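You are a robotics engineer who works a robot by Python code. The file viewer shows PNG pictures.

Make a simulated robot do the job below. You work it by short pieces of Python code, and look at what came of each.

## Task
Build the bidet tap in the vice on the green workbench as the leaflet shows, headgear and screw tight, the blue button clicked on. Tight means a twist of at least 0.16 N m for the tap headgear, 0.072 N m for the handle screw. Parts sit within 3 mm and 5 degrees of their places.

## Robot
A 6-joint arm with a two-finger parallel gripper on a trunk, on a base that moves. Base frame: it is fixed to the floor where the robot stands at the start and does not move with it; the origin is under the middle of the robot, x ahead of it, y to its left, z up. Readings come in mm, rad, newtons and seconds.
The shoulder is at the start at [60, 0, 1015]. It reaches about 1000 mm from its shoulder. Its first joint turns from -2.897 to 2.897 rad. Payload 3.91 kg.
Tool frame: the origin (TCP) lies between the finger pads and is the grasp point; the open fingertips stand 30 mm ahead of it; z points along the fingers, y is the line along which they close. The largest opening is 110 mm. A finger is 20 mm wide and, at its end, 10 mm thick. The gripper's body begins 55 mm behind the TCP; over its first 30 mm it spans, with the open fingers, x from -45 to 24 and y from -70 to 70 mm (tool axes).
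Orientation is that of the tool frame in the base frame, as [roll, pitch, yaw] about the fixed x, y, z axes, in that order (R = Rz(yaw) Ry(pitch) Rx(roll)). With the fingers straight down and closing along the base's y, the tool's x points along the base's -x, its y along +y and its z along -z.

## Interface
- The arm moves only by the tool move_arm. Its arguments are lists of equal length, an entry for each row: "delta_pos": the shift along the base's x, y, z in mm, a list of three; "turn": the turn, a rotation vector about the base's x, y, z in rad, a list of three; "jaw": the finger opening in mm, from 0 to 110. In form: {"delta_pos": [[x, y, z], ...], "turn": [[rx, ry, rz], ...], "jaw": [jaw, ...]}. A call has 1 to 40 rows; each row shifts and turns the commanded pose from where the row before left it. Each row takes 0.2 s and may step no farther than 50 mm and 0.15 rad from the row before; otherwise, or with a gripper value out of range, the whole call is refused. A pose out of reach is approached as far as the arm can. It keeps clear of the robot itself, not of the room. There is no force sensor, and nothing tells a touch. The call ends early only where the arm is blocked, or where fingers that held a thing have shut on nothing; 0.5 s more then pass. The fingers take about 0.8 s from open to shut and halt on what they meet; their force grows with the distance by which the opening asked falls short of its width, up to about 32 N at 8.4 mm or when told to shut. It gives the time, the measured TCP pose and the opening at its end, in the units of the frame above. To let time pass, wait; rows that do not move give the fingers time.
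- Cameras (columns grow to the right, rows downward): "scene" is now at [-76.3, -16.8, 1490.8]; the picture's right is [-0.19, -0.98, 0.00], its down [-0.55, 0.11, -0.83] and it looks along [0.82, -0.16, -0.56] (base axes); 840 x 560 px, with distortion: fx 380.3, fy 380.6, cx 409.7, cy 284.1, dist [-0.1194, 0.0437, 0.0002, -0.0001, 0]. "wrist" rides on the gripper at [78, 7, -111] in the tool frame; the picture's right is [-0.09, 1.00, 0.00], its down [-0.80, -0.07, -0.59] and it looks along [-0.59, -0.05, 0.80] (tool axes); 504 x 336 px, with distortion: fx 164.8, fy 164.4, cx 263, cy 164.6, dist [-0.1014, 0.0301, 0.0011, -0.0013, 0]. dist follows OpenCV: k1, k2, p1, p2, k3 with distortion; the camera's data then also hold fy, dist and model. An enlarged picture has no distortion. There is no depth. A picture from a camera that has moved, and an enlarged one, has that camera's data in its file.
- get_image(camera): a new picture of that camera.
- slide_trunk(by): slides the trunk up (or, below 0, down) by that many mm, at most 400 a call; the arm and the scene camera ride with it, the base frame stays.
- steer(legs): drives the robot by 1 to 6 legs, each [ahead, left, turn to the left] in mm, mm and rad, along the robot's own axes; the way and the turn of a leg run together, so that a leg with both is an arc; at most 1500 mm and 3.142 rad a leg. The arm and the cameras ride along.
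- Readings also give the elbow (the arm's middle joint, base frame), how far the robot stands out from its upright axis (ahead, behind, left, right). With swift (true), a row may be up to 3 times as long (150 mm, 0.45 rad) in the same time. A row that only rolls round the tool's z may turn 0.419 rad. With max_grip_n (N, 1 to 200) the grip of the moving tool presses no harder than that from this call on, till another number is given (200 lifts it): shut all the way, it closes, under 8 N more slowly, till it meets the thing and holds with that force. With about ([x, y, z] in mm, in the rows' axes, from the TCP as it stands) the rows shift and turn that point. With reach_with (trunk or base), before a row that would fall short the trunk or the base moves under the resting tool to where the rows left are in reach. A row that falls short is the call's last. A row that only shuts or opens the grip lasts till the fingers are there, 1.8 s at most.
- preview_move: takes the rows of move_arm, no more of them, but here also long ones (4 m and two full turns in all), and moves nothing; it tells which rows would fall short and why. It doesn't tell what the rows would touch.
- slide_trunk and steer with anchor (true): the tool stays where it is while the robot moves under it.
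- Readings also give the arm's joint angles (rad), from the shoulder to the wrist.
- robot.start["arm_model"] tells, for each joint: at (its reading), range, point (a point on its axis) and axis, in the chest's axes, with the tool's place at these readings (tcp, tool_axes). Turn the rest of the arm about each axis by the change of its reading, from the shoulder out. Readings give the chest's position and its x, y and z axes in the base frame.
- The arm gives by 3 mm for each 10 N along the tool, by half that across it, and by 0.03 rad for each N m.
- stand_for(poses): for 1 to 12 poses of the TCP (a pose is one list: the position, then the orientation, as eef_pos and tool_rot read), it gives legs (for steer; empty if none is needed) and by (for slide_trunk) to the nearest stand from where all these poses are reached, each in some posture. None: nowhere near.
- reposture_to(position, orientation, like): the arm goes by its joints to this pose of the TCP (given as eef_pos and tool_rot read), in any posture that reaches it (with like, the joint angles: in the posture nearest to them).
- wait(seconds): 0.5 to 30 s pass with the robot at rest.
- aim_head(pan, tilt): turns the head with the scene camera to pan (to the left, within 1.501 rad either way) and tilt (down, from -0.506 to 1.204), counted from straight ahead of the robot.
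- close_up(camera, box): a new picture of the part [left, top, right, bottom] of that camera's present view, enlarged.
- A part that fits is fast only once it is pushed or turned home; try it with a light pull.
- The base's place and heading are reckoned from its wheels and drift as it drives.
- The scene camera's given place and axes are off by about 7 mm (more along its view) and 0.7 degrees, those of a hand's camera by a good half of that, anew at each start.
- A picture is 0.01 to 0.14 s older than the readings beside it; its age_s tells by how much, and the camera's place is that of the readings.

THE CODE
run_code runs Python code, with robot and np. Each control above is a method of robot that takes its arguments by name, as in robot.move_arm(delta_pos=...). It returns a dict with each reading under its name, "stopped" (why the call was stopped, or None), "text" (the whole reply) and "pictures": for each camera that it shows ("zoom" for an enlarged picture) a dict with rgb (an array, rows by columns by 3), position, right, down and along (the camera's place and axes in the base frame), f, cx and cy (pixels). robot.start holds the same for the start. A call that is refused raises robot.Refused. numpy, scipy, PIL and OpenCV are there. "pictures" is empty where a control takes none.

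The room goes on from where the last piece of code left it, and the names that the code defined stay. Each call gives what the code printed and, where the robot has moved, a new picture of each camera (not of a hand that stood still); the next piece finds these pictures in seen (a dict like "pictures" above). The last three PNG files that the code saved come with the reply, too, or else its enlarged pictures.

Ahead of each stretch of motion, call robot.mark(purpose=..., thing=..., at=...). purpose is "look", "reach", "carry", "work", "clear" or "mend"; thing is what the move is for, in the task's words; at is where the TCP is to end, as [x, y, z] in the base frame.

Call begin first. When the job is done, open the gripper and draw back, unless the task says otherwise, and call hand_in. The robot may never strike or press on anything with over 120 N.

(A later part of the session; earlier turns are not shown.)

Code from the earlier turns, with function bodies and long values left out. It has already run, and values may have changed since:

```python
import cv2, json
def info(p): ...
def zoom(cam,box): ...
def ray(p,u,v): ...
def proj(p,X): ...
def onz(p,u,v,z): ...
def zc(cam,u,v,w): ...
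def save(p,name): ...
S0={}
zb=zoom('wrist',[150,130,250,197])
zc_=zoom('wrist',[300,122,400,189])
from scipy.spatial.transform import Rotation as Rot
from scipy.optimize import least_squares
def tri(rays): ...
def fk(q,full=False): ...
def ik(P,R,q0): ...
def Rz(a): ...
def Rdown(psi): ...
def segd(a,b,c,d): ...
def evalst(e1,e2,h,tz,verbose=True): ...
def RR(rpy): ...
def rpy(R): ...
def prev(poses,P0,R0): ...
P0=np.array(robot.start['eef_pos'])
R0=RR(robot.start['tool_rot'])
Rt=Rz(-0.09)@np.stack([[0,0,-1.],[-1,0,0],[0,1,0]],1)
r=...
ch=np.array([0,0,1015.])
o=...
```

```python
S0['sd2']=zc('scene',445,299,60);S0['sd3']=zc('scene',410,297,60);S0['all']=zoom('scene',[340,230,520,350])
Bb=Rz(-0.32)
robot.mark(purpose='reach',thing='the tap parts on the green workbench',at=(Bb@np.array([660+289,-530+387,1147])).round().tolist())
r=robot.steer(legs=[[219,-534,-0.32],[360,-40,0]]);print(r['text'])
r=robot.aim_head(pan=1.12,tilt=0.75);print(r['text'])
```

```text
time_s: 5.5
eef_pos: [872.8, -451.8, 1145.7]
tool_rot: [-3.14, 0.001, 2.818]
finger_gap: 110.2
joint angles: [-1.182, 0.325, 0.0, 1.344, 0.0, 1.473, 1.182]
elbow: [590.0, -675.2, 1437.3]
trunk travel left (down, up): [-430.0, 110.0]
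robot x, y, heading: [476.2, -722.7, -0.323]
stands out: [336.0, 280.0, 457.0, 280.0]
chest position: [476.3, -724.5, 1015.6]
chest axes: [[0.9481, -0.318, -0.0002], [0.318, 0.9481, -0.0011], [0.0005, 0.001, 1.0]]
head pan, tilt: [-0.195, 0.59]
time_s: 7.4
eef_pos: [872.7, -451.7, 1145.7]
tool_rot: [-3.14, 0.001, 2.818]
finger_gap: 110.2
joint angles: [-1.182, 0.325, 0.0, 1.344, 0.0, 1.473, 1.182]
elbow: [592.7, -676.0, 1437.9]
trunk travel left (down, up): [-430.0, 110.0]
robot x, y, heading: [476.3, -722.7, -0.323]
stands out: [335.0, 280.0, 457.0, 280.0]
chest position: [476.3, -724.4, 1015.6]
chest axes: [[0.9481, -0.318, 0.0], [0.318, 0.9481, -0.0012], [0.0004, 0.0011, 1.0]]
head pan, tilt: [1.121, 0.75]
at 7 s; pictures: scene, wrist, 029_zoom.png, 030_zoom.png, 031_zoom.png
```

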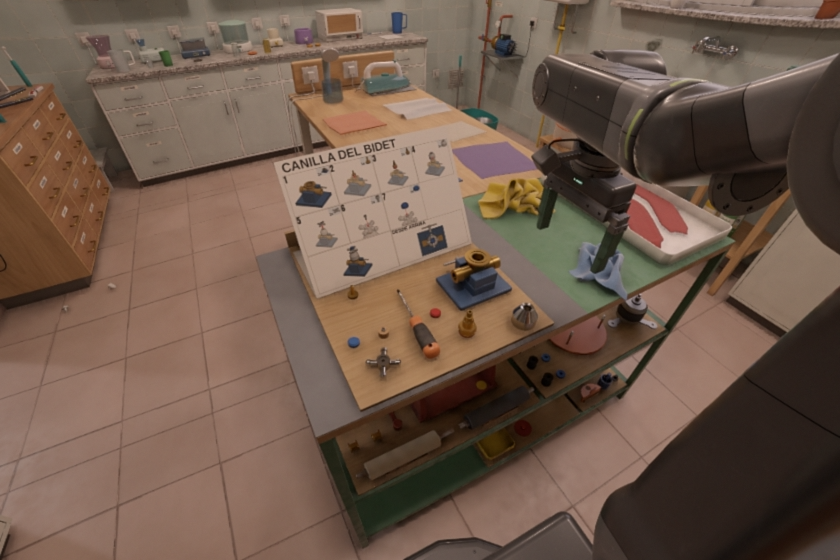

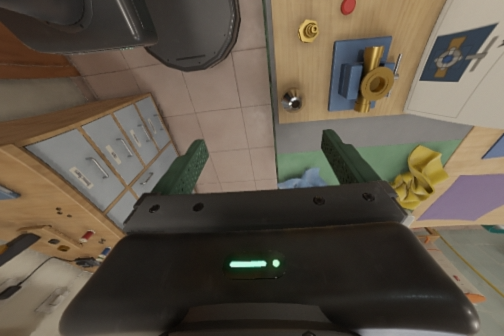

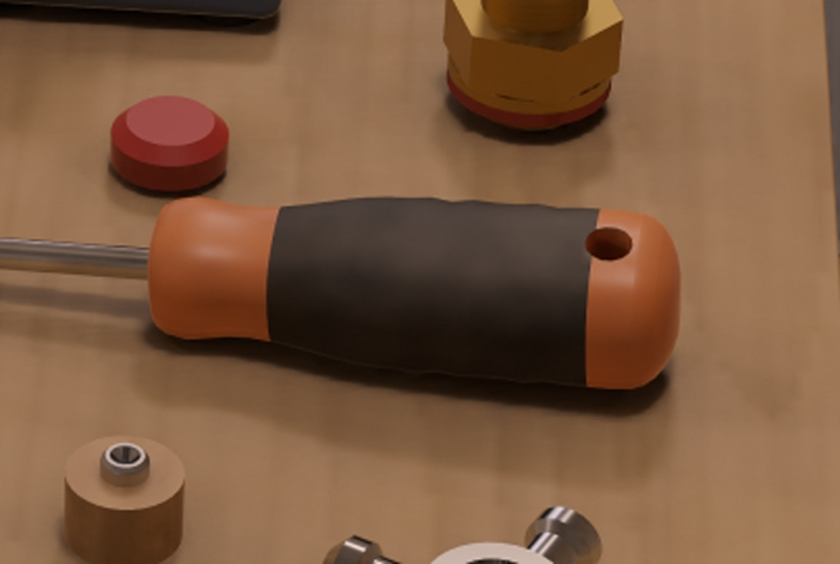

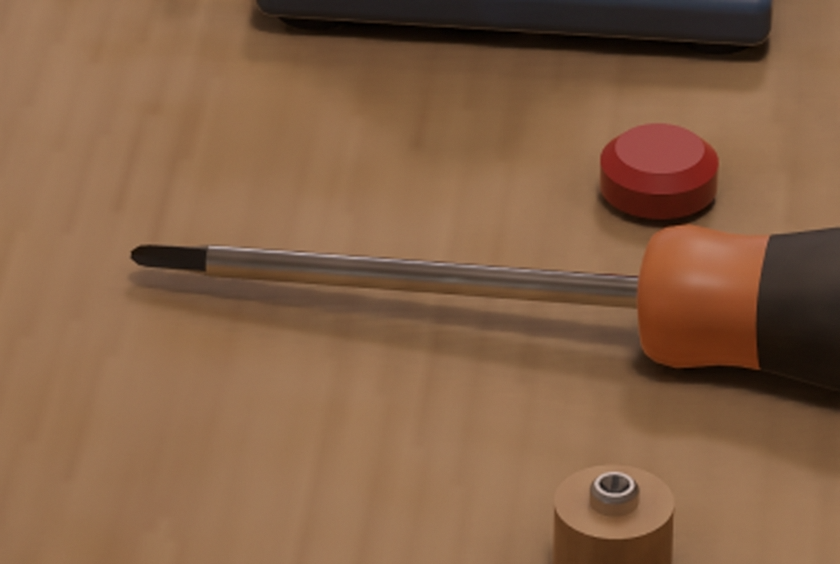

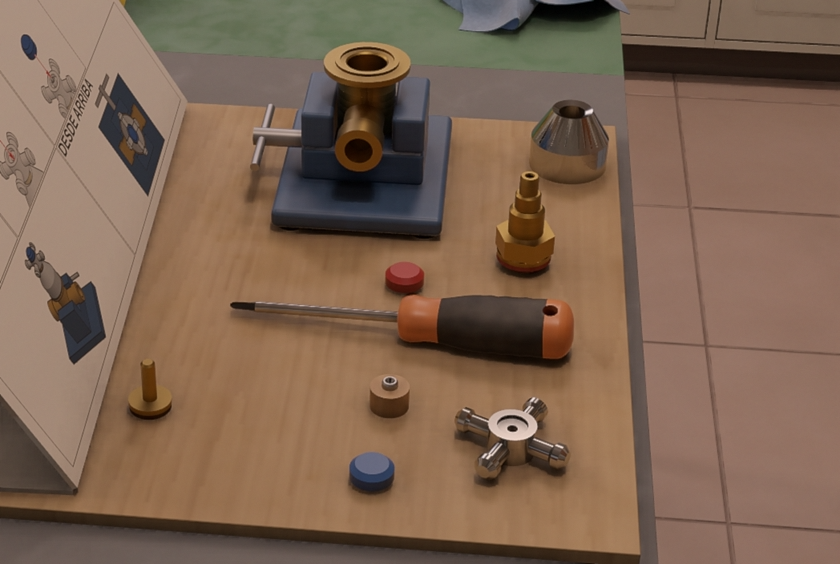

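```python
last=r
S1={'full':seen['scene']};W1={'full':seen['wrist']}
print(info(S1['full']));print(info(W1['full']))
S1['leaf']=zoom('scene',[265,135,485,300]);save(S1['leaf'],'a.png')
S1['vice']=zc('scene',474,276,90);save(S1['vice'],'b.png')
S1['head']=zc('scene',497,320,90);save(S1['head'],'c.png')
```

```text
{'position': [377.2, -606.8, 1475.8], 'right': [0.7156, -0.6985, 0.0005], 'down': [-0.4769, -0.489, -0.7304], 'along': [0.5104, 0.5224, -0.6831], 'f': 380.3, 'cx': 409.7, 'cy': 284.1, 'fy': 380.6, 'dist': [-0.1194, 0.0437, 0.0002, -0.0001, 0.0], 'model': 'radial', 'age_s': 0.018, 'rgb': (560, 840, 3)}
{'position': [800.9, -419.2, 1259.8], 'right': [0.4005, 0.9163, -0.0015], 'down': [0.7366, -0.321, 0.5953], 'along': [0.545, -0.2395, -0.8036], 'f': 164.8, 'cx': 263.0, 'cy': 164.6, 'fy': 164.4, 'dist': [-0.1014, 0.0301, 0.0011, -0.0013, 0.0], 'model': 'radial', 'age_s': 0.017, 'rgb': (336, 504, 3)}
at 7 s; pictures: a.png, b.png, c.png
```

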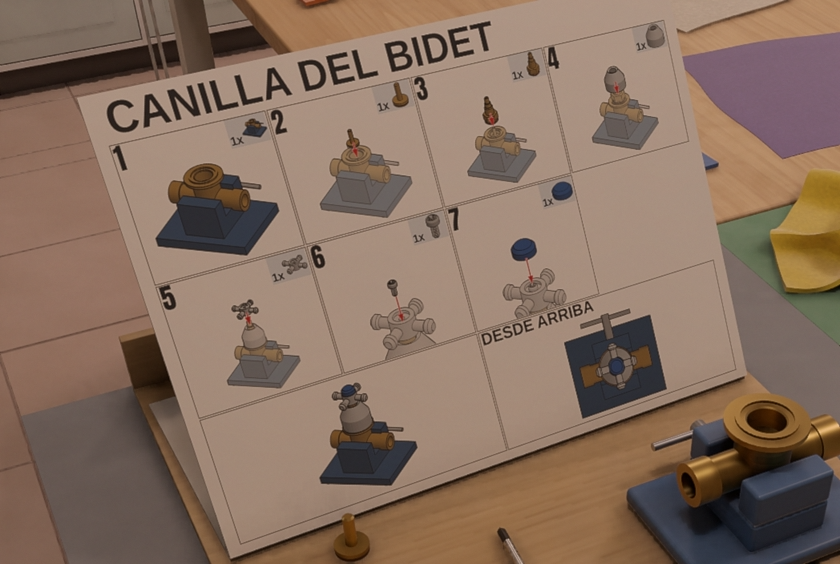

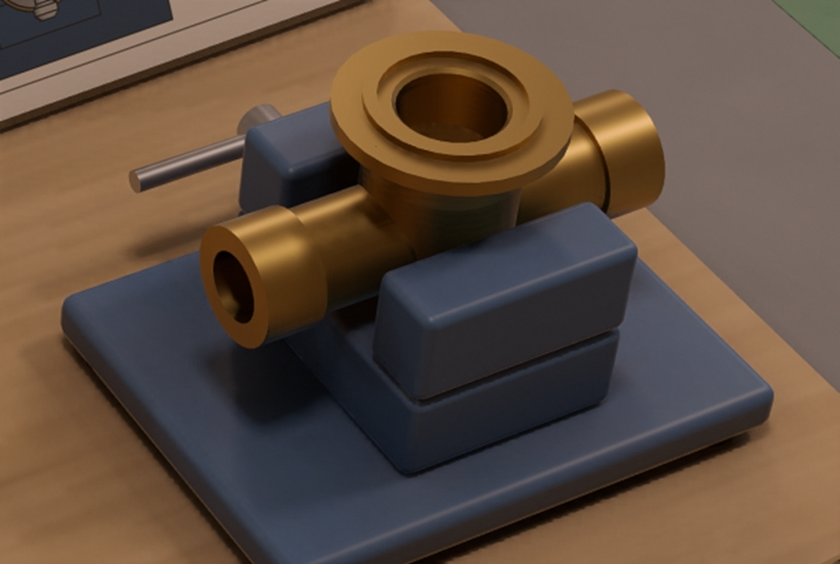

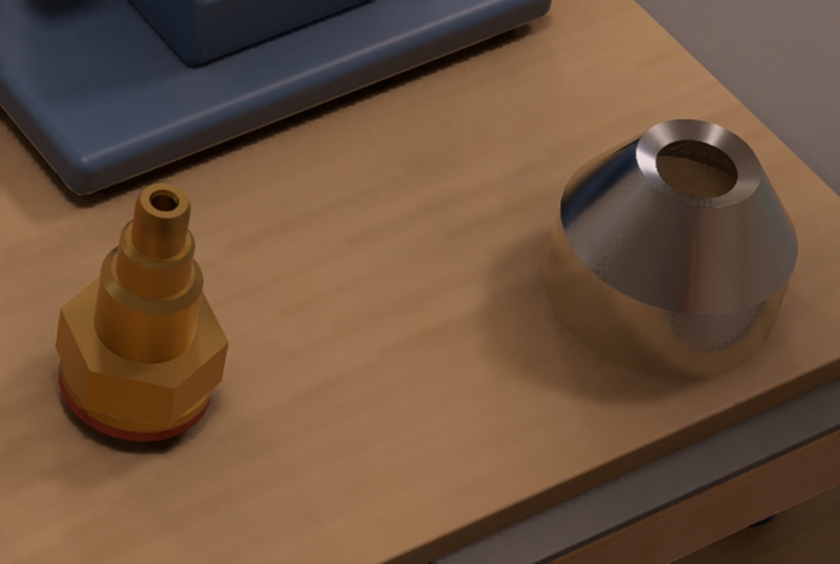

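```python
S1['handle']=zc('scene',378,351,80);save(S1['handle'],'a.png')
S1['sd']=zc('scene',395,322,116);save(S1['sd'],'b.png')
W1['vice']=zc('wrist',370,80,90);W1['head']=zc('wrist',310,32,84);W1['cover']=zc('wrist',300,100,84);W1['all']=zc('wrist',340,64,190)
save(cv2.resize(np.vstack([np.hstack([W1['vice']['rgb'],W1['head']['rgb']]),np.hstack([W1['cover']['rgb'],W1['all']['rgb']])]),None,fx=1.5,fy=1.5,interpolation=cv2.INTER_CUBIC),'c.png')
```

```text
at 7 s; pictures: a.png, b.png, c.png
```

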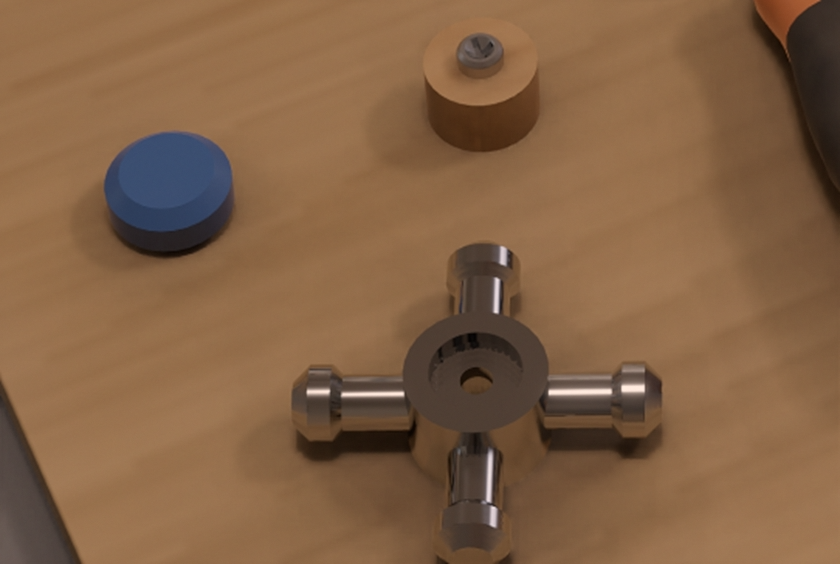

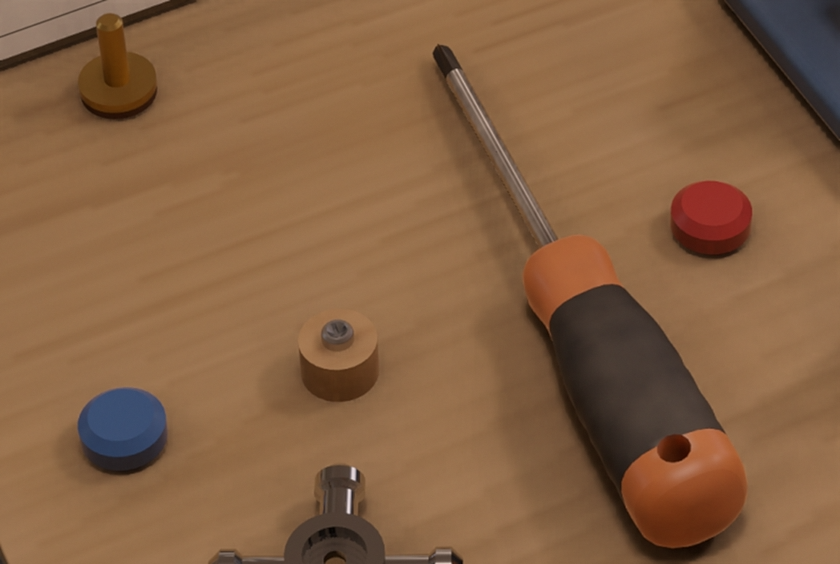

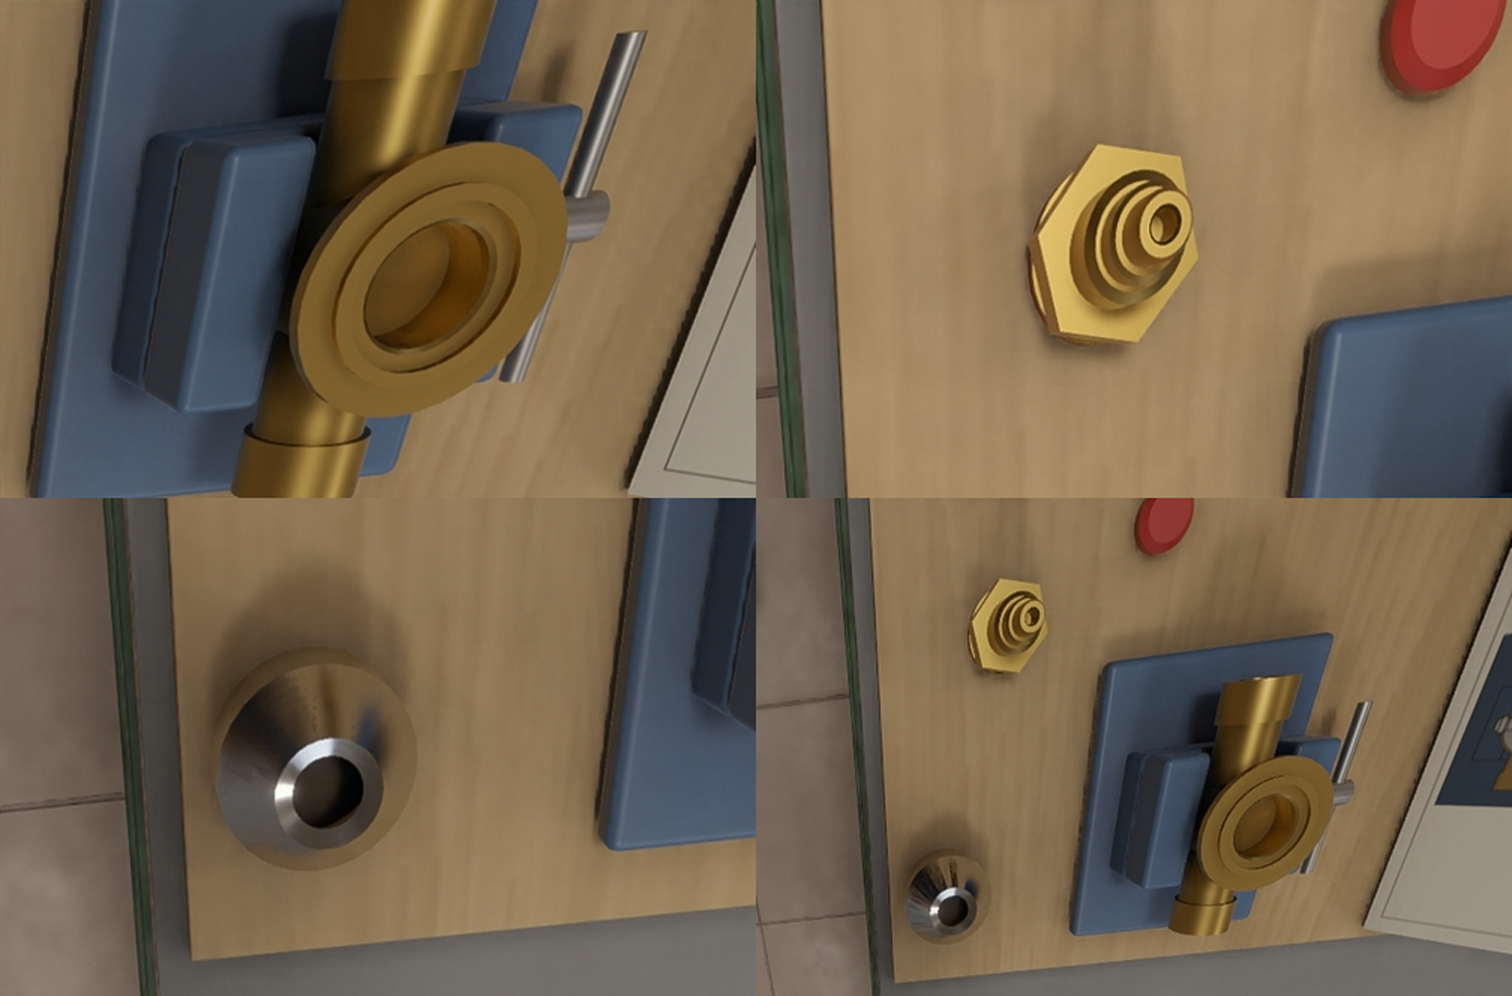

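```python
def br(a,g=1.35): return np.clip(a.astype(float)*g,0,255).astype(np.uint8)
L=[zc('scene',u,v,w)['rgb'] for u,v,w in [(378,175,80),(420,165,80),(345,228,80),(392,212,80),(355,262,60),(428,238,66)]]
save(br(np.hstack(L[:2])),'a.png');save(br(np.hstack(L[2:4])),'b.png');save(br(np.hstack(L[4:])),'c.png')
```

```text
at 7 s; pictures: a.png, b.png, c.png
```

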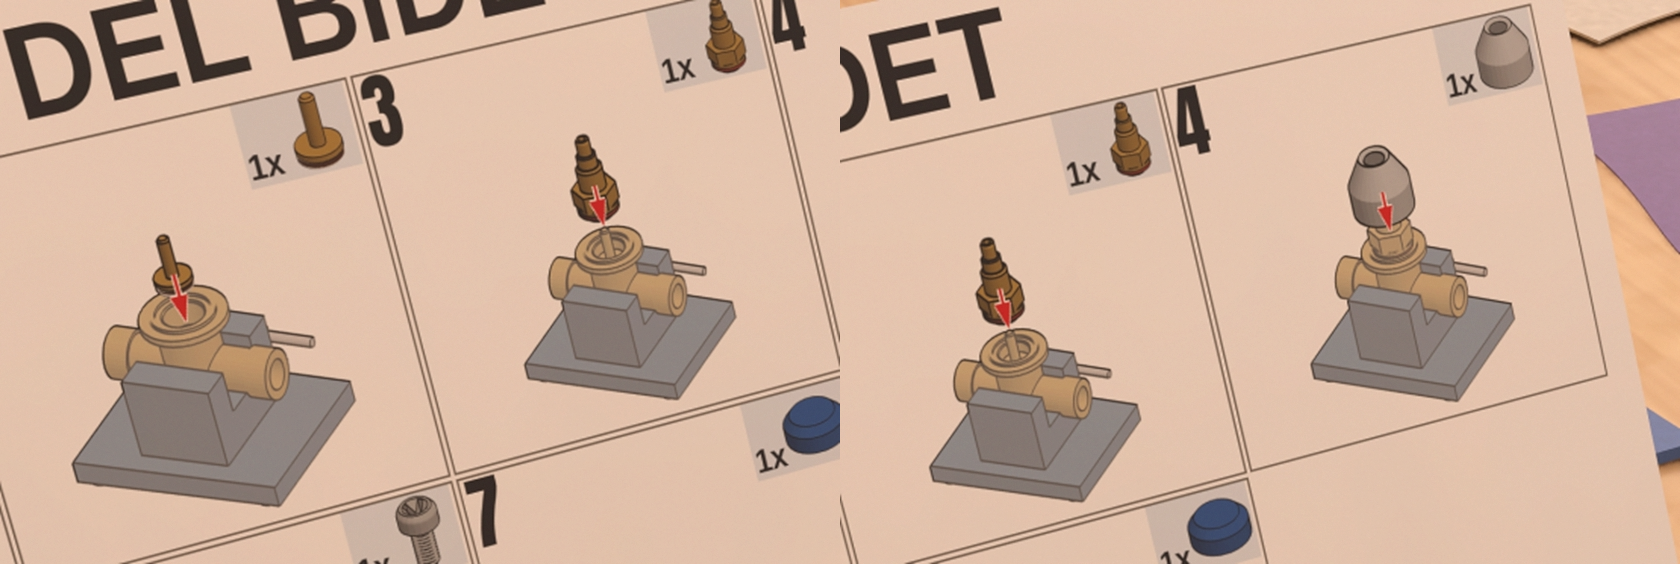

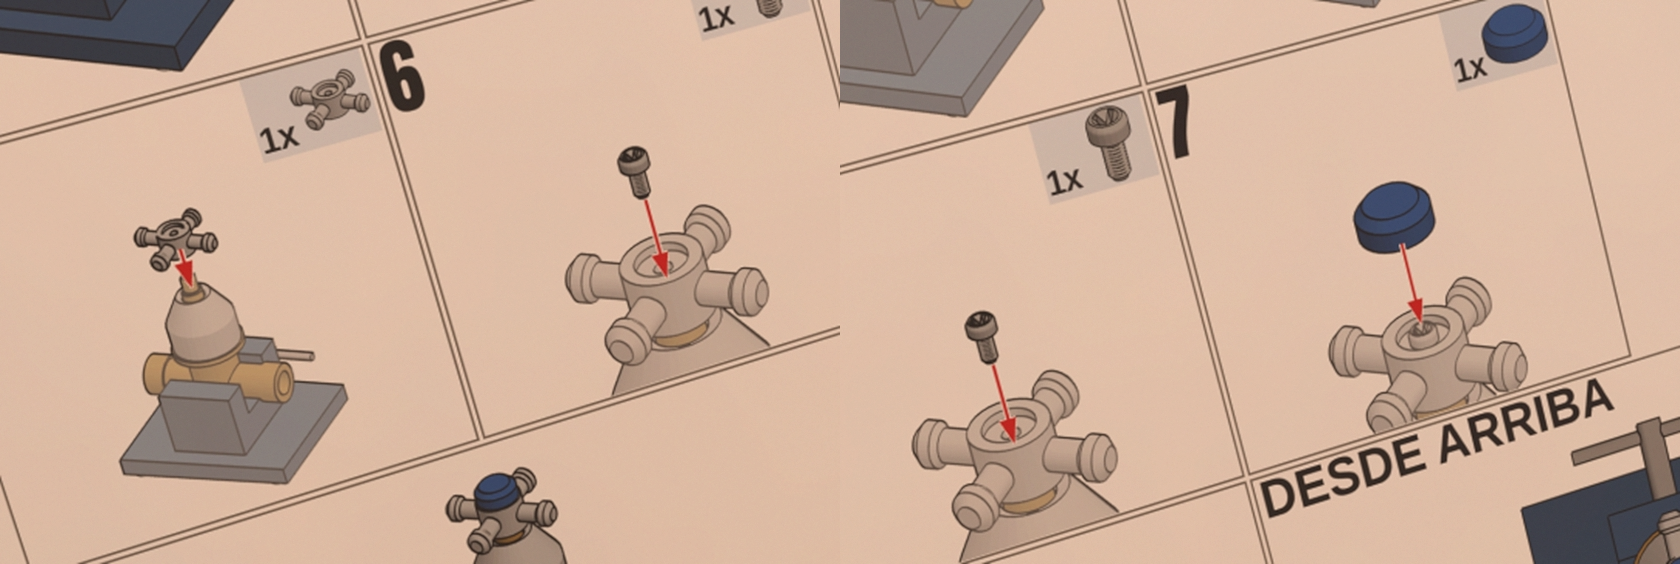

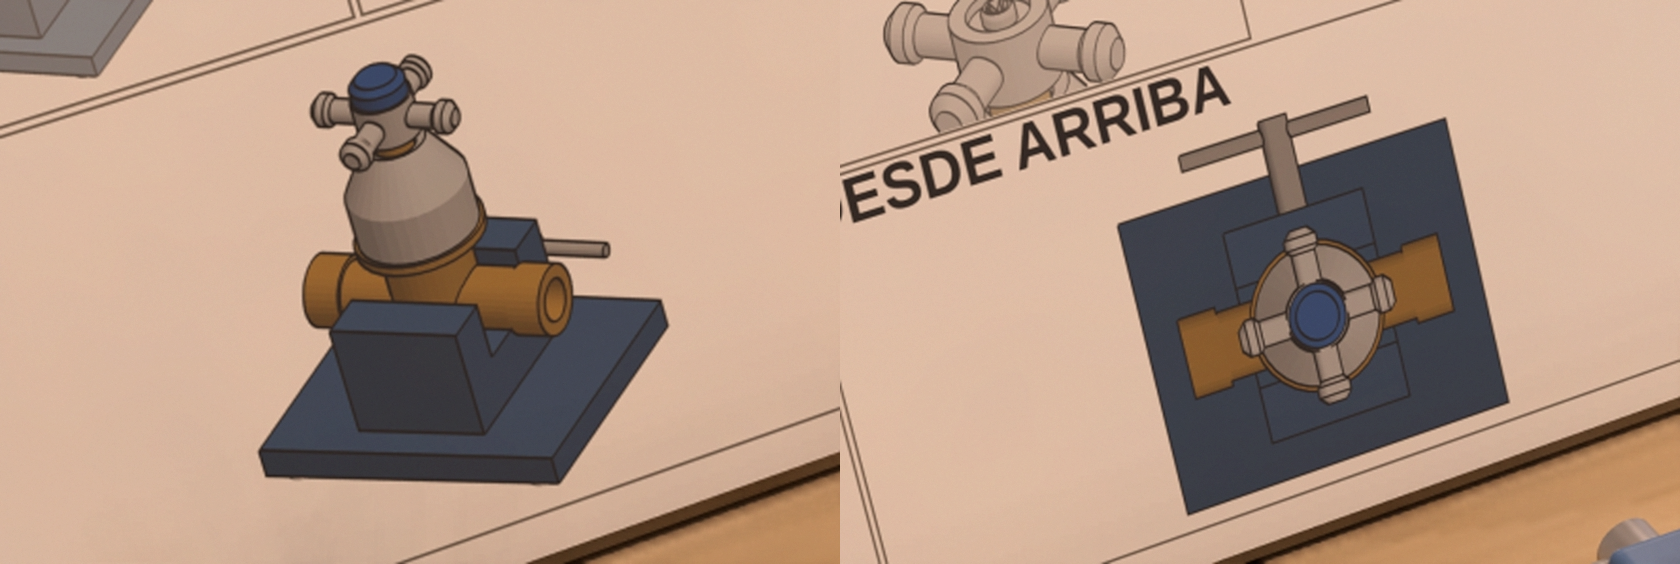

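```python
from scipy.ndimage import map_coordinates, gaussian_filter
def camR(p):
    M=np.stack([p['right'],p['down'],p['along']],1).astype(float);U,_,Vt=np.linalg.svd(M);return U@Vt
def nrm(p,uv):
    uv=np.atleast_2d(np.array(uv,float));return np.c_[(uv[:,0]-p['cx'])/p['f'],(uv[:,1]-p['cy'])/p['f'],np.ones(len(uv))]
def circ(c,r,n=120,a0=0,a1=2*np.pi):
    t=np.linspace(a0,a1,n,endpoint=False);return np.c_[c[0]+r*np.cos(t),c[1]+r*np.sin(t),np.full(n,c[2])]
def plane(p,uv,z):
    D=nrm(p,uv)@camR(p).T;o=np.array(p['position'],float);return o+D*((z-o[2])/D[:,2])[:,None]
def edges(p,uv,nn,w,sig=1.0):
    im=gaussian_filter(p['rgb'].astype(np.float32),(sig,sig,0))
    s=np.arange(-w-.25,w+.26,0.25)
    X=uv[:,0,None]+nn[:,0,None]*s;Y=uv[:,1,None]+nn[:,1,None]*s
    pr=np.stack([map_coordinates(im[...,k],[Y,X],order=3,mode='nearest') for k in range(3)],-1)
    g=np.linalg.norm(pr[:,2:]-pr[:,:-2],axis=2)*2;s=s[1:-1]
    k=g.argmax(1);ok=(k>0)&(k<len(s)-1)
    h,wd=im.shape[:2];ok&=(uv[:,0]>w)&(uv[:,0]<wd-w)&(uv[:,1]>w)&(uv[:,1]<h-w)
    return uv+nn*s[k][:,None],g.max(1),ok
def fitc(p,c,r,ws=(6,3,2),arc=(0,2*np.pi),fixr=False,thr=1.5,mask=None):
    c=np.array(c,float)
    for w in ws:
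        uv=proj(p,circ(c,r,120,*arc));t=proj(p,circ(c,r,120,arc[0]+.01,arc[1]+.01))-uv
        nn=np.c_[t[:,1],-t[:,0]];nn/=np.linalg.norm(nn,axis=1)[:,None]
        e,g,ok=edges(p,uv,nn,w);ok&=g>thr
        if mask is not None: ok&=mask(e)
        e=e[ok];Q=plane(p,e,c[2]);sc=np.linalg.norm(c-p['position'])/p['f']
        f=lambda x:np.linalg.norm(Q[:,:2]-x[:2],axis=1)-(r if fixr else x[2])
        s=least_squares(f,[c[0],c[1],r],loss='cauchy',f_scale=sc*max(.5,w/5))
        c[:2]=s.x[:2]
        if not fixr: r=s.x[2]
    inl=np.abs(s.fun)<sc*1.2
    return c,r,e[inl]
def draw(p,curves=(),pts=(),k=1.,g=1.2):
    im=cv2.resize(br(p['rgb'],g),None,fx=k,fy=k,interpolation=cv2.INTER_CUBIC)
    for C in curves:
        for u,v in proj(p,C): cv2.circle(im,(int(round(((u+.5)*k-.5)*16)),int(round(((v+.5)*k-.5)*16))),10,(0,255,0),-1,cv2.LINE_AA,4)
    for E in pts:
        for u,v in E: cv2.circle(im,(int(round(((u+.5)*k-.5)*16)),int(round(((v+.5)*k-.5)*16))),10,(0,255,255),-1,cv2.LINE_AA,4)
    return im
def cobs(p,u,v,rpx,z,**k):
    c=plane(p,[u,v],z)[0];r=rpx*((c-p['position'])@p['along'])/p['f']
    uv=proj(p,circ(c,r));r*=rpx/((uv[:,0].max()-uv[:,0].min())/2)
    return fitc(p,c,r,**k)
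CO=[]  # (view,name,normalised edge pts)
shown={}
def addc(view,name,p,u,v,rpx,z,**k):
    c,r,e=cobs(p,u,v,rpx,z,**k);CO.append((view,name,nrm(p,e)));shown.setdefault(id(p),(p,[]))[1].append(e)
    print(view,name,c.round(1),round(r,2),len(e));return c,r
init={}
addc('S0','fl',S0['vice'],432,103,109,945);addc('S0','ring',S0['vice'],432,96,64,948)
addc('S0','hgtop',S0['head'],446,233,13.5,937,ws=(3,2,2));addc('S0','covtop',S0['head'],564,51,54.5,918);addc('S0','red',S0['head'],104,491,40,882)
addc('S0','blue',S0['handle'],168,382,51.5,882);addc('S0','hub',S0['handle'],593,265,73.5,892);addc('S0','holder',S0['handle'],222,151,60,886)
addc('S0','jdisc',S0['jump'],282,425,65,878)
init['fl']=addc('S1','fl',S1['vice'],452,107,122,945);init['ring']=addc('S1','ring',S1['vice'],453,100,75,948)
init['hgtop']=addc('S1','hgtop',S1['head'],164,201,15,937,ws=(3,2,2));init['covtop']=addc('S1','covtop',S1['head'],698,163,62,918);init['red']=addc('S1','red',S1['sd'],711,206,30,882,ws=(3,2,2))
init['blue']=addc('S1','blue',S1['handle'],168,171,48,882,ws=(3,2,2),thr=.8);init['hub']=addc('S1','hub',S1['handle'],476,371,72.5,892);init['holder']=addc('S1','holder',S1['handle'],481,62,57.5,886)
S1['jump']=zc('scene',375,295,70)
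u,v=proj(S1['jump'],plane(S1['sd'],[118,80],878))[0]
init['jdisc']=addc('S1','jdisc',S1['jump'],u,v,38.5*S1['jump']['f']/S1['sd']['f'],878,ws=(4,2,2))
addc('W1','fl',W1['vice'],432/1.5,279/1.5,135/1.5,945);addc('W1','ring',W1['vice'],435/1.5,286/1.5,86/1.5,948,ws=(3,2,2))
addc('W1','hgtop',W1['head'],(1166-756)/1.5,224/1.5,16/1.5,937,ws=(2,2,2));addc('W1','covtop',W1['cover'],329/1.5,(791-498)/1.5,54/1.5,918,ws=(3,2,2))
def sheet(ims,nc=2):
    h=max(i.shape[0] for i in ims);w=max(i.shape[1] for i in ims);nr=-(-len(ims)//nc)
    o=np.zeros((h*nr,w*nc,3),np.uint8)
    for k,i in enumerate(ims): o[k//nc*h:k//nc*h+i.shape[0],k%nc*w:k%nc*w+i.shape[1]]=i
    return o
ims=[draw(p,pts=E,k=840/p['rgb'].shape[1]) for p,E in shown.values()]
save(sheet(ims[:4]),'a.png');save(sheet(ims[4:8]),'b.png');save(sheet(ims[8:]),'c.png')
```

```text
S0 fl [ 946.5 -249.   945. ] 28.94 120
S0 ring [ 944.8 -248.6  948. ] 17.96 93
S0 hgtop [ 796.4 -317.7  937. ] 3.08 120
S0 covtop [ 903.5 -380.9  918. ] 13.37 112
S0 red [ 790.4 -239.6  882. ] 9.03 111
S0 blue [ 616.7 -180.5  882. ] 9.06 111
S0 hub [ 621.4 -258.7  892. ] 13.03 116
S0 holder [ 674.  -203.2  886. ] 11.05 119
S0 jdisc [699.4 -71.6 878. ] 12.07 107
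S1 fl [ 944.5 -242.8  945. ] 29.01 119
S1 ring [ 943.5 -243.5  948. ] 18.16 74
S1 hgtop [ 809.  -331.3  937. ] 3.12 120
S1 covtop [ 917.9 -397.   918. ] 13.46 109
S1 red [ 801.2 -251.2  882. ] 9.06 100
S1 blue [ 626.9 -191.6  882. ] 9.09 102
S1 hub [ 634.1 -273.   892. ] 13.01 103
S1 holder [ 685.3 -215.8  886. ] 11.06 119
S1 jdisc [709.9 -83.4 878. ] 12.08 102
W1 fl [ 930.7 -246.9  945. ] 29.74 118
W1 ring [ 930.3 -247.4  948. ] 18.58 109
W1 hgtop [ 807.2 -333.1  937. ] 3.13 120
W1 covtop [ 917.4 -397.6  918. ] 13.41 118
at 7 s; pictures: a.png, b.png, c.png
```

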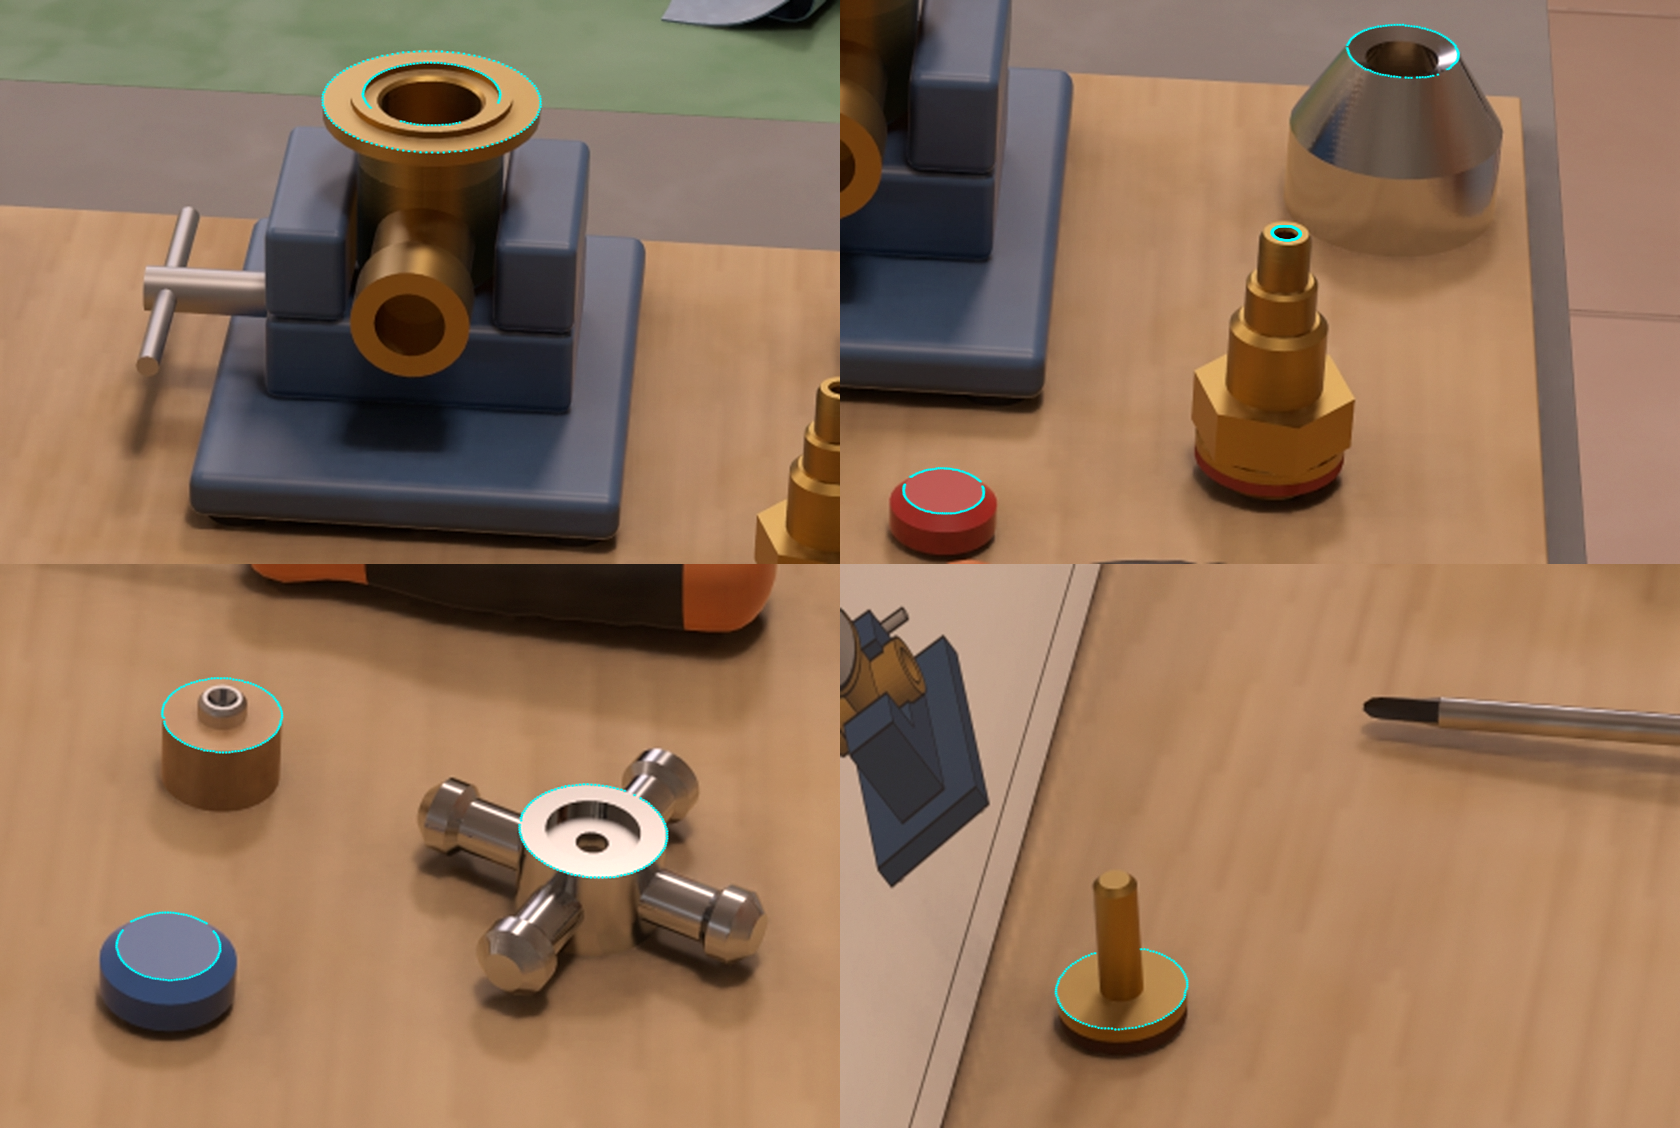

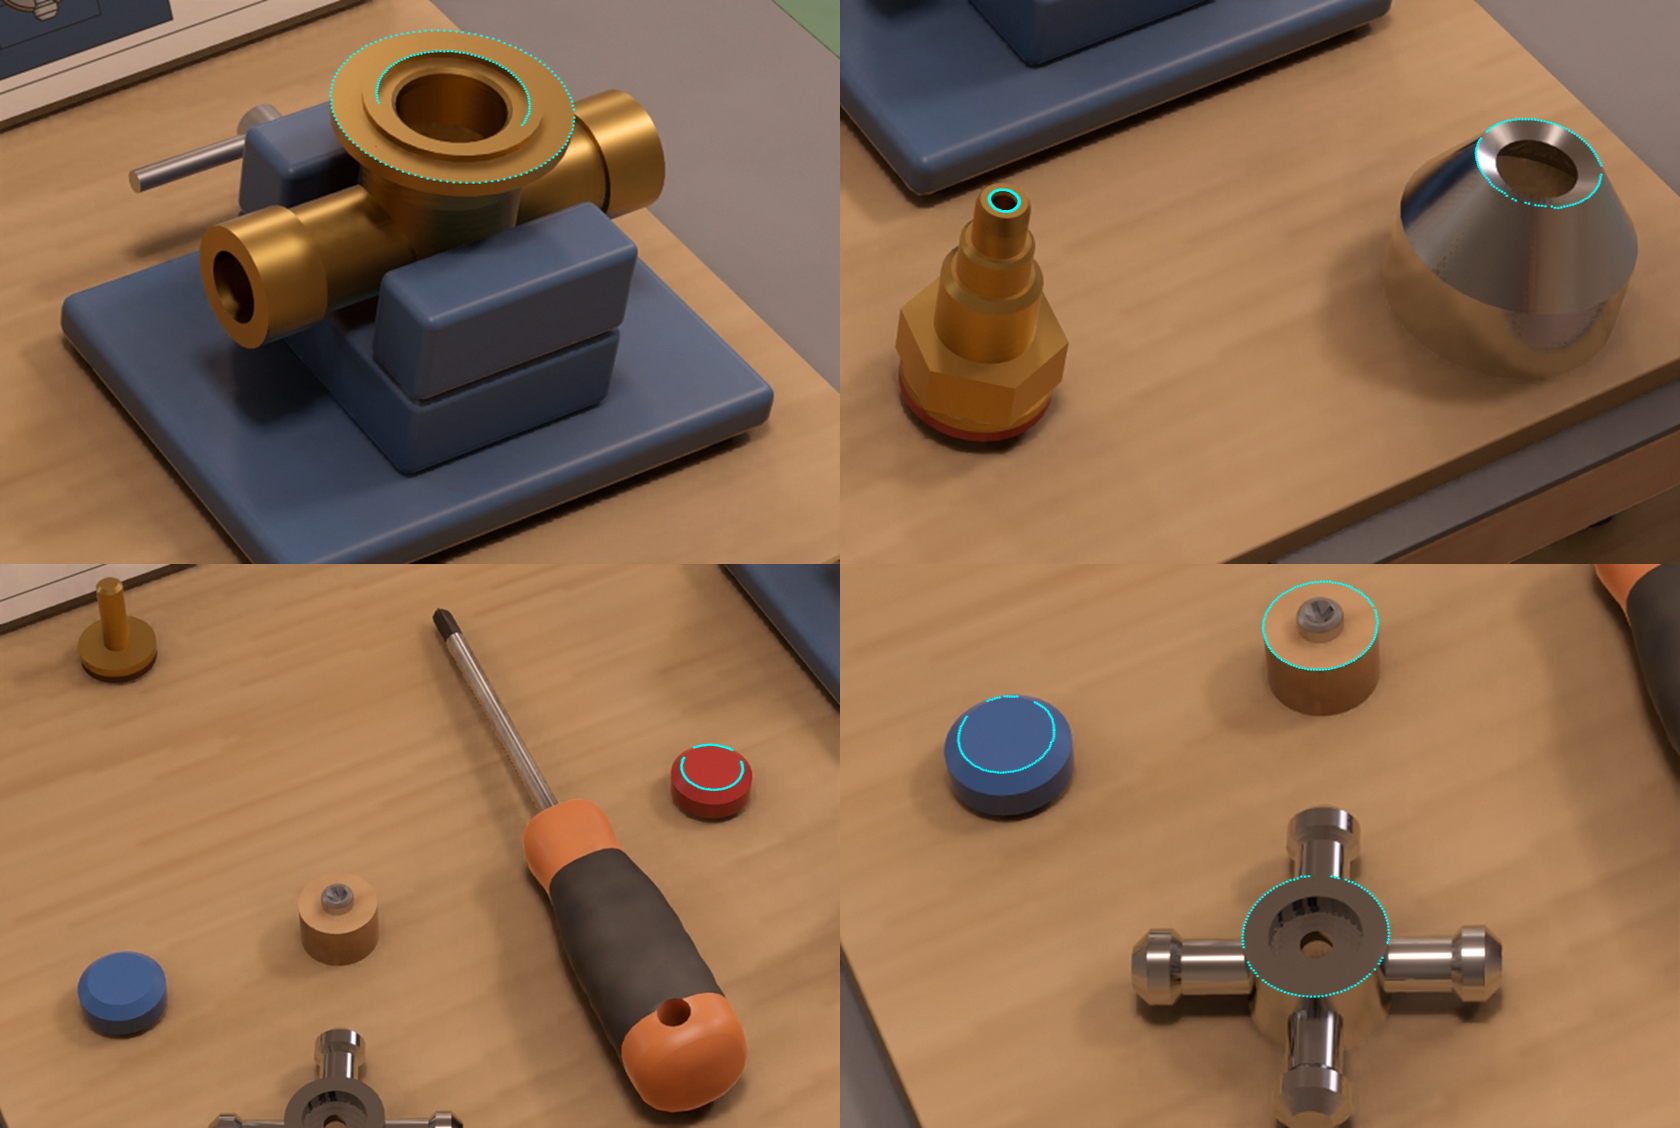

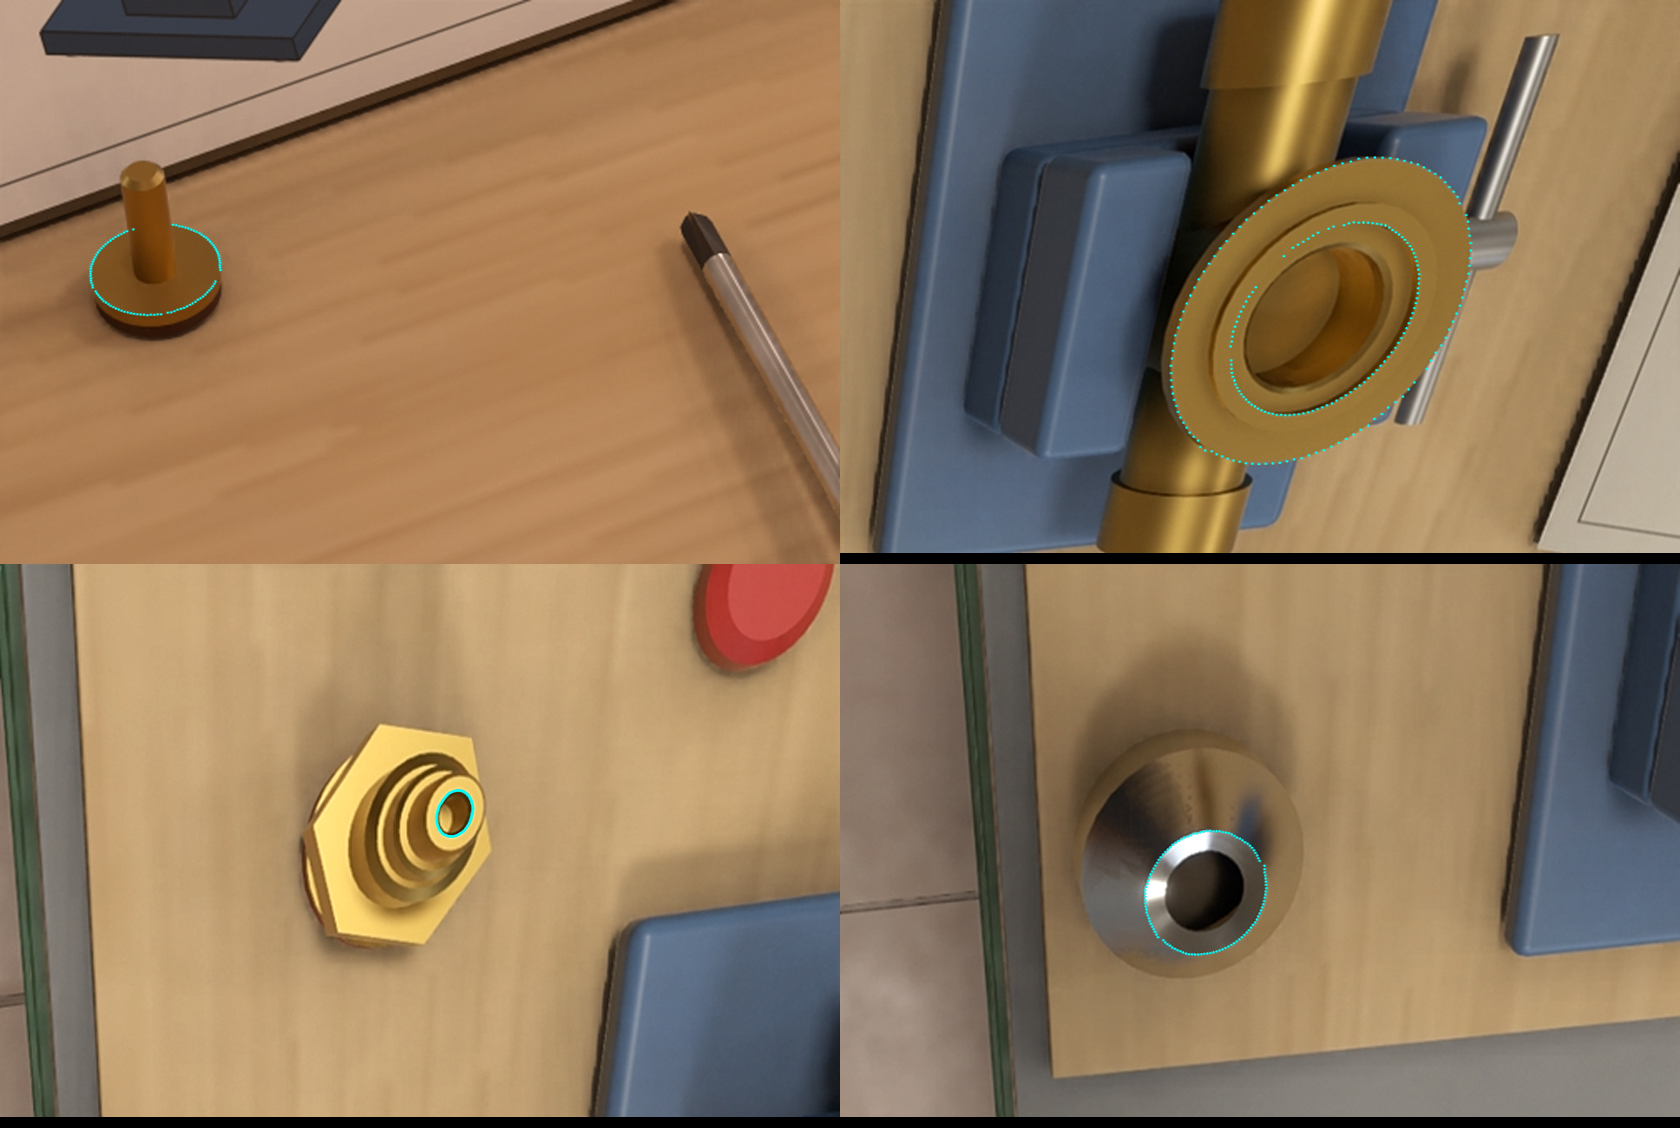

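```python
Rt0=RR(robot.start['tool_rot']);Rm0=Rt0.T@camR(robot.start['pictures']['wrist']);tm0=np.array([78,7,-111.])
def ds(u,k): return (np.array(u,float)+.5)/k-.5
FO=[(np.array([10,-55,30.]),nrm(zb,ds([442,79],1.6))[0]),(np.array([-10,-55,30.]),nrm(zb,ds([488,209],1.6))[0]),
    (np.array([10,55,30.]),nrm(zc_,ds([981-806,77],1.6))[0]),(np.array([-10,55,30.]),nrm(zc_,ds([961.5-806,211],1.6))[0])]
for X,n in FO:
    d=Rm0@n;print(X,(tm0+d*(30-tm0[2])/d[2]).round(2))
CO=[c for c in CO if c[1]!='ring']
LM={k:np.r_[c,r] for k,(c,r) in init.items() if k!='ring'}
PO=[] # point obs
PT={}
def addp(view,name,p,uv,z=872):
    PO.append((view,name,nrm(p,uv)[0]));PT.setdefault(name,plane(p,uv,z)[0])
VW={}
def addv(name,p,kind,sp=None,sr=None):
    VW[name]=dict(t0=np.array(p['position'],float),R0=camR(p),kind=kind,x=np.zeros(6),sp=sp or (0.5 if kind=='w' else 8),sr=sr or (0.0015 if kind=='w' else .012))
addv('S0',S0['vice'],'s',25,.02);addv('S1',S1['vice'],'s');addv('W1',W1['vice'],'w')
MT=np.zeros(6)
def rv(v): return Rot.from_rotvec(v).as_matrix()
def campose(v,x=None,mt=None):
    x=v['x'] if x is None else x;mt=MT if mt is None else mt
    t,R=v['t0'],v['R0']
    if v['kind']=='w': t=t+R@mt[:3];R=R@rv(mt[3:])
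    return t+x[:3],rv(x[3:])@R
def mount(mt=None):
    mt=MT if mt is None else mt
    return tm0+Rm0@mt[:3],Rm0@rv(mt[3:])
def BA(verbose=True):
    global MT
    vn=list(VW);ln=list(LM);pn=list(PT)
    x0=np.concatenate([MT]+[VW[k]['x'] for k in vn]+[LM[k] for k in ln]+[PT[k] for k in pn])
    def un(x):
        a=6+6*len(vn);b=a+4*len(ln)
        return x[:6],dict(zip(vn,x[6:a].reshape(-1,6))),dict(zip(ln,x[a:b].reshape(-1,4))),dict(zip(pn,x[b:].reshape(-1,3)))
    def f(x,rep=False):
        mt,vx,lm,pt=un(x);res=[mt[:3]/4,mt[3:]/.007];cp={k:campose(VW[k],vx[k],mt) for k in vn}
        for k in vn: res+=[vx[k][:3]/VW[k]['sp'],vx[k][3:]/VW[k]['sr']]
        tm,Rm=mount(mt)
        for X,n in FO:
            c=Rm.T@(X-tm);res.append((c[:2]-n[:2]*c[2])/0.3)
            if rep: print('finger',X,(res[-1]*.3).round(2))
        for v,nme,N in CO:
            t,R=cp[v];L=lm[nme];D=N[::2]@R.T;Q=t+D*((L[2]-t[2])/D[:,2])[:,None]
            e=np.linalg.norm(Q[:,:2]-L[:2],axis=1)-L[3];s=.03+np.linalg.norm(L[:3]-t)*1e-4
            res.append(e/s*np.sqrt(4/len(e)))
            if rep and np.sqrt((e**2).mean())>.15: print(v,nme,'rms',np.sqrt((e**2).mean()).round(2))
        for v,nme,n in PO:
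            t,R=cp[v];c=R.T@(pt[nme]-t);e=c[:2]-n[:2]*c[2];res.append(e/(.1+c[2]*4e-4))
            if rep and np.abs(e).max()>.4: print(v,nme,e.round(2))
        return np.concatenate(res)
    s=least_squares(f,x0,x_scale='jac')
    mt,vx,lm,pt=un(s.x);MT=mt.copy()
    sd=un(np.sqrt(np.diag(np.linalg.pinv(s.jac.T@s.jac))))
    for k in vn: VW[k]['x']=vx[k].copy()
    LM.update(lm);PT.update(pt)
    if verbose:
        f(s.x,True);print('mount',mount()[0].round(2),MT.round(4),sd[0].round(4))
        for k in vn: print(k,vx[k][:3].round(2),(vx[k][3:]*1e3).round(1))
        for k in ln: print(k,lm[k].round(2),sd[2][k].round(2))
        for k in pn: print(k,pt[k].round(2))
def cor(p,view=None):
    v=VW[view] if view else dict(t0=np.array(p['position'],float),R0=camR(p),kind='w',x=np.zeros(6))
    t,R=campose(v);q=dict(p);q.update(position=t,right=R[:,0],down=R[:,1],along=R[:,2]);return q
S1['c1']=zc('scene',545,325,70);S1['c2']=zc('scene',345,418,90)
save(sheet([br(S1['c1']['rgb']),br(S1['c2']['rgb'])]),'a.png')
addp('S1','sdtip',S1['jump'],[691,211],876);addp('S0','sdtip',S0['sd3'],[130.5,255])
addp('S1','jtop',S1['jump'],[142,171],905);addp('S0','jtop',S0['jump'],[274,316])
BA()
```

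```text
[ 10. -55.  30.] [  9.86 -56.65  30.  ]
[-10. -55.  30.] [ -9.88 -56.4   30.  ]
[10. 55. 30.] [ 9.89 57.46 30.  ]
[-10.  55.  30.] [-9.54 57.42 30.  ]
finger [ 10. -55.  30.] [ 0.07 -0.44]
finger [-10. -55.  30.] [0.13 0.39]
finger [10. 55. 30.] [-0.07 -0.54]
finger [-10.  55.  30.] [-0.13  0.58]
S0 sdtip [-0.26 -0.44]
mount [  74.93    6.76 -106.55] [ 2.5800e-02 -1.7040e-01  5.4126e+00  2.9000e-03 -2.9000e-03  6.0000e-04] [0.5906 0.5909 0.4193 0.0037 0.0033 0.0023]
S0 [  8.07 -12.53  -6.88] [-1.4 -2.1 -1.7]
S1 [-3.12 -2.93 -6.39] [ 0.6 -2.2 -1.9]
W1 [0.01 0.02 0.03] [-0.   0.4 -0. ]
fl [ 926.14 -257.39  956.02   28.19] [1.99 2.3  4.09 0.38]
hgtop [ 809.05 -333.8   929.92    3.14] [0.97 1.38 4.42 0.05]
covtop [ 920.42 -399.06  908.83   13.57] [1.91 0.85 4.7  0.18]
red [ 799.99 -254.61  876.79    9.07] [1.05 2.35 5.12 0.13]
blue [ 625.69 -195.    876.89    9.08] [2.56 3.19 5.13 0.13]
hub [ 634.06 -274.54  883.73   13.1 ] [2.41 2.21 5.03 0.18]
holder [ 684.73 -218.33  879.59   11.08] [1.87 2.85 5.09 0.15]
jdisc [709.26 -86.3  872.36  12.1 ] [1.81 4.54 5.21 0.17]
sdtip [ 792.69 -144.16  870.67]
jtop [709.47 -86.28 897.28]
at 7 s; pictures: a.png
```

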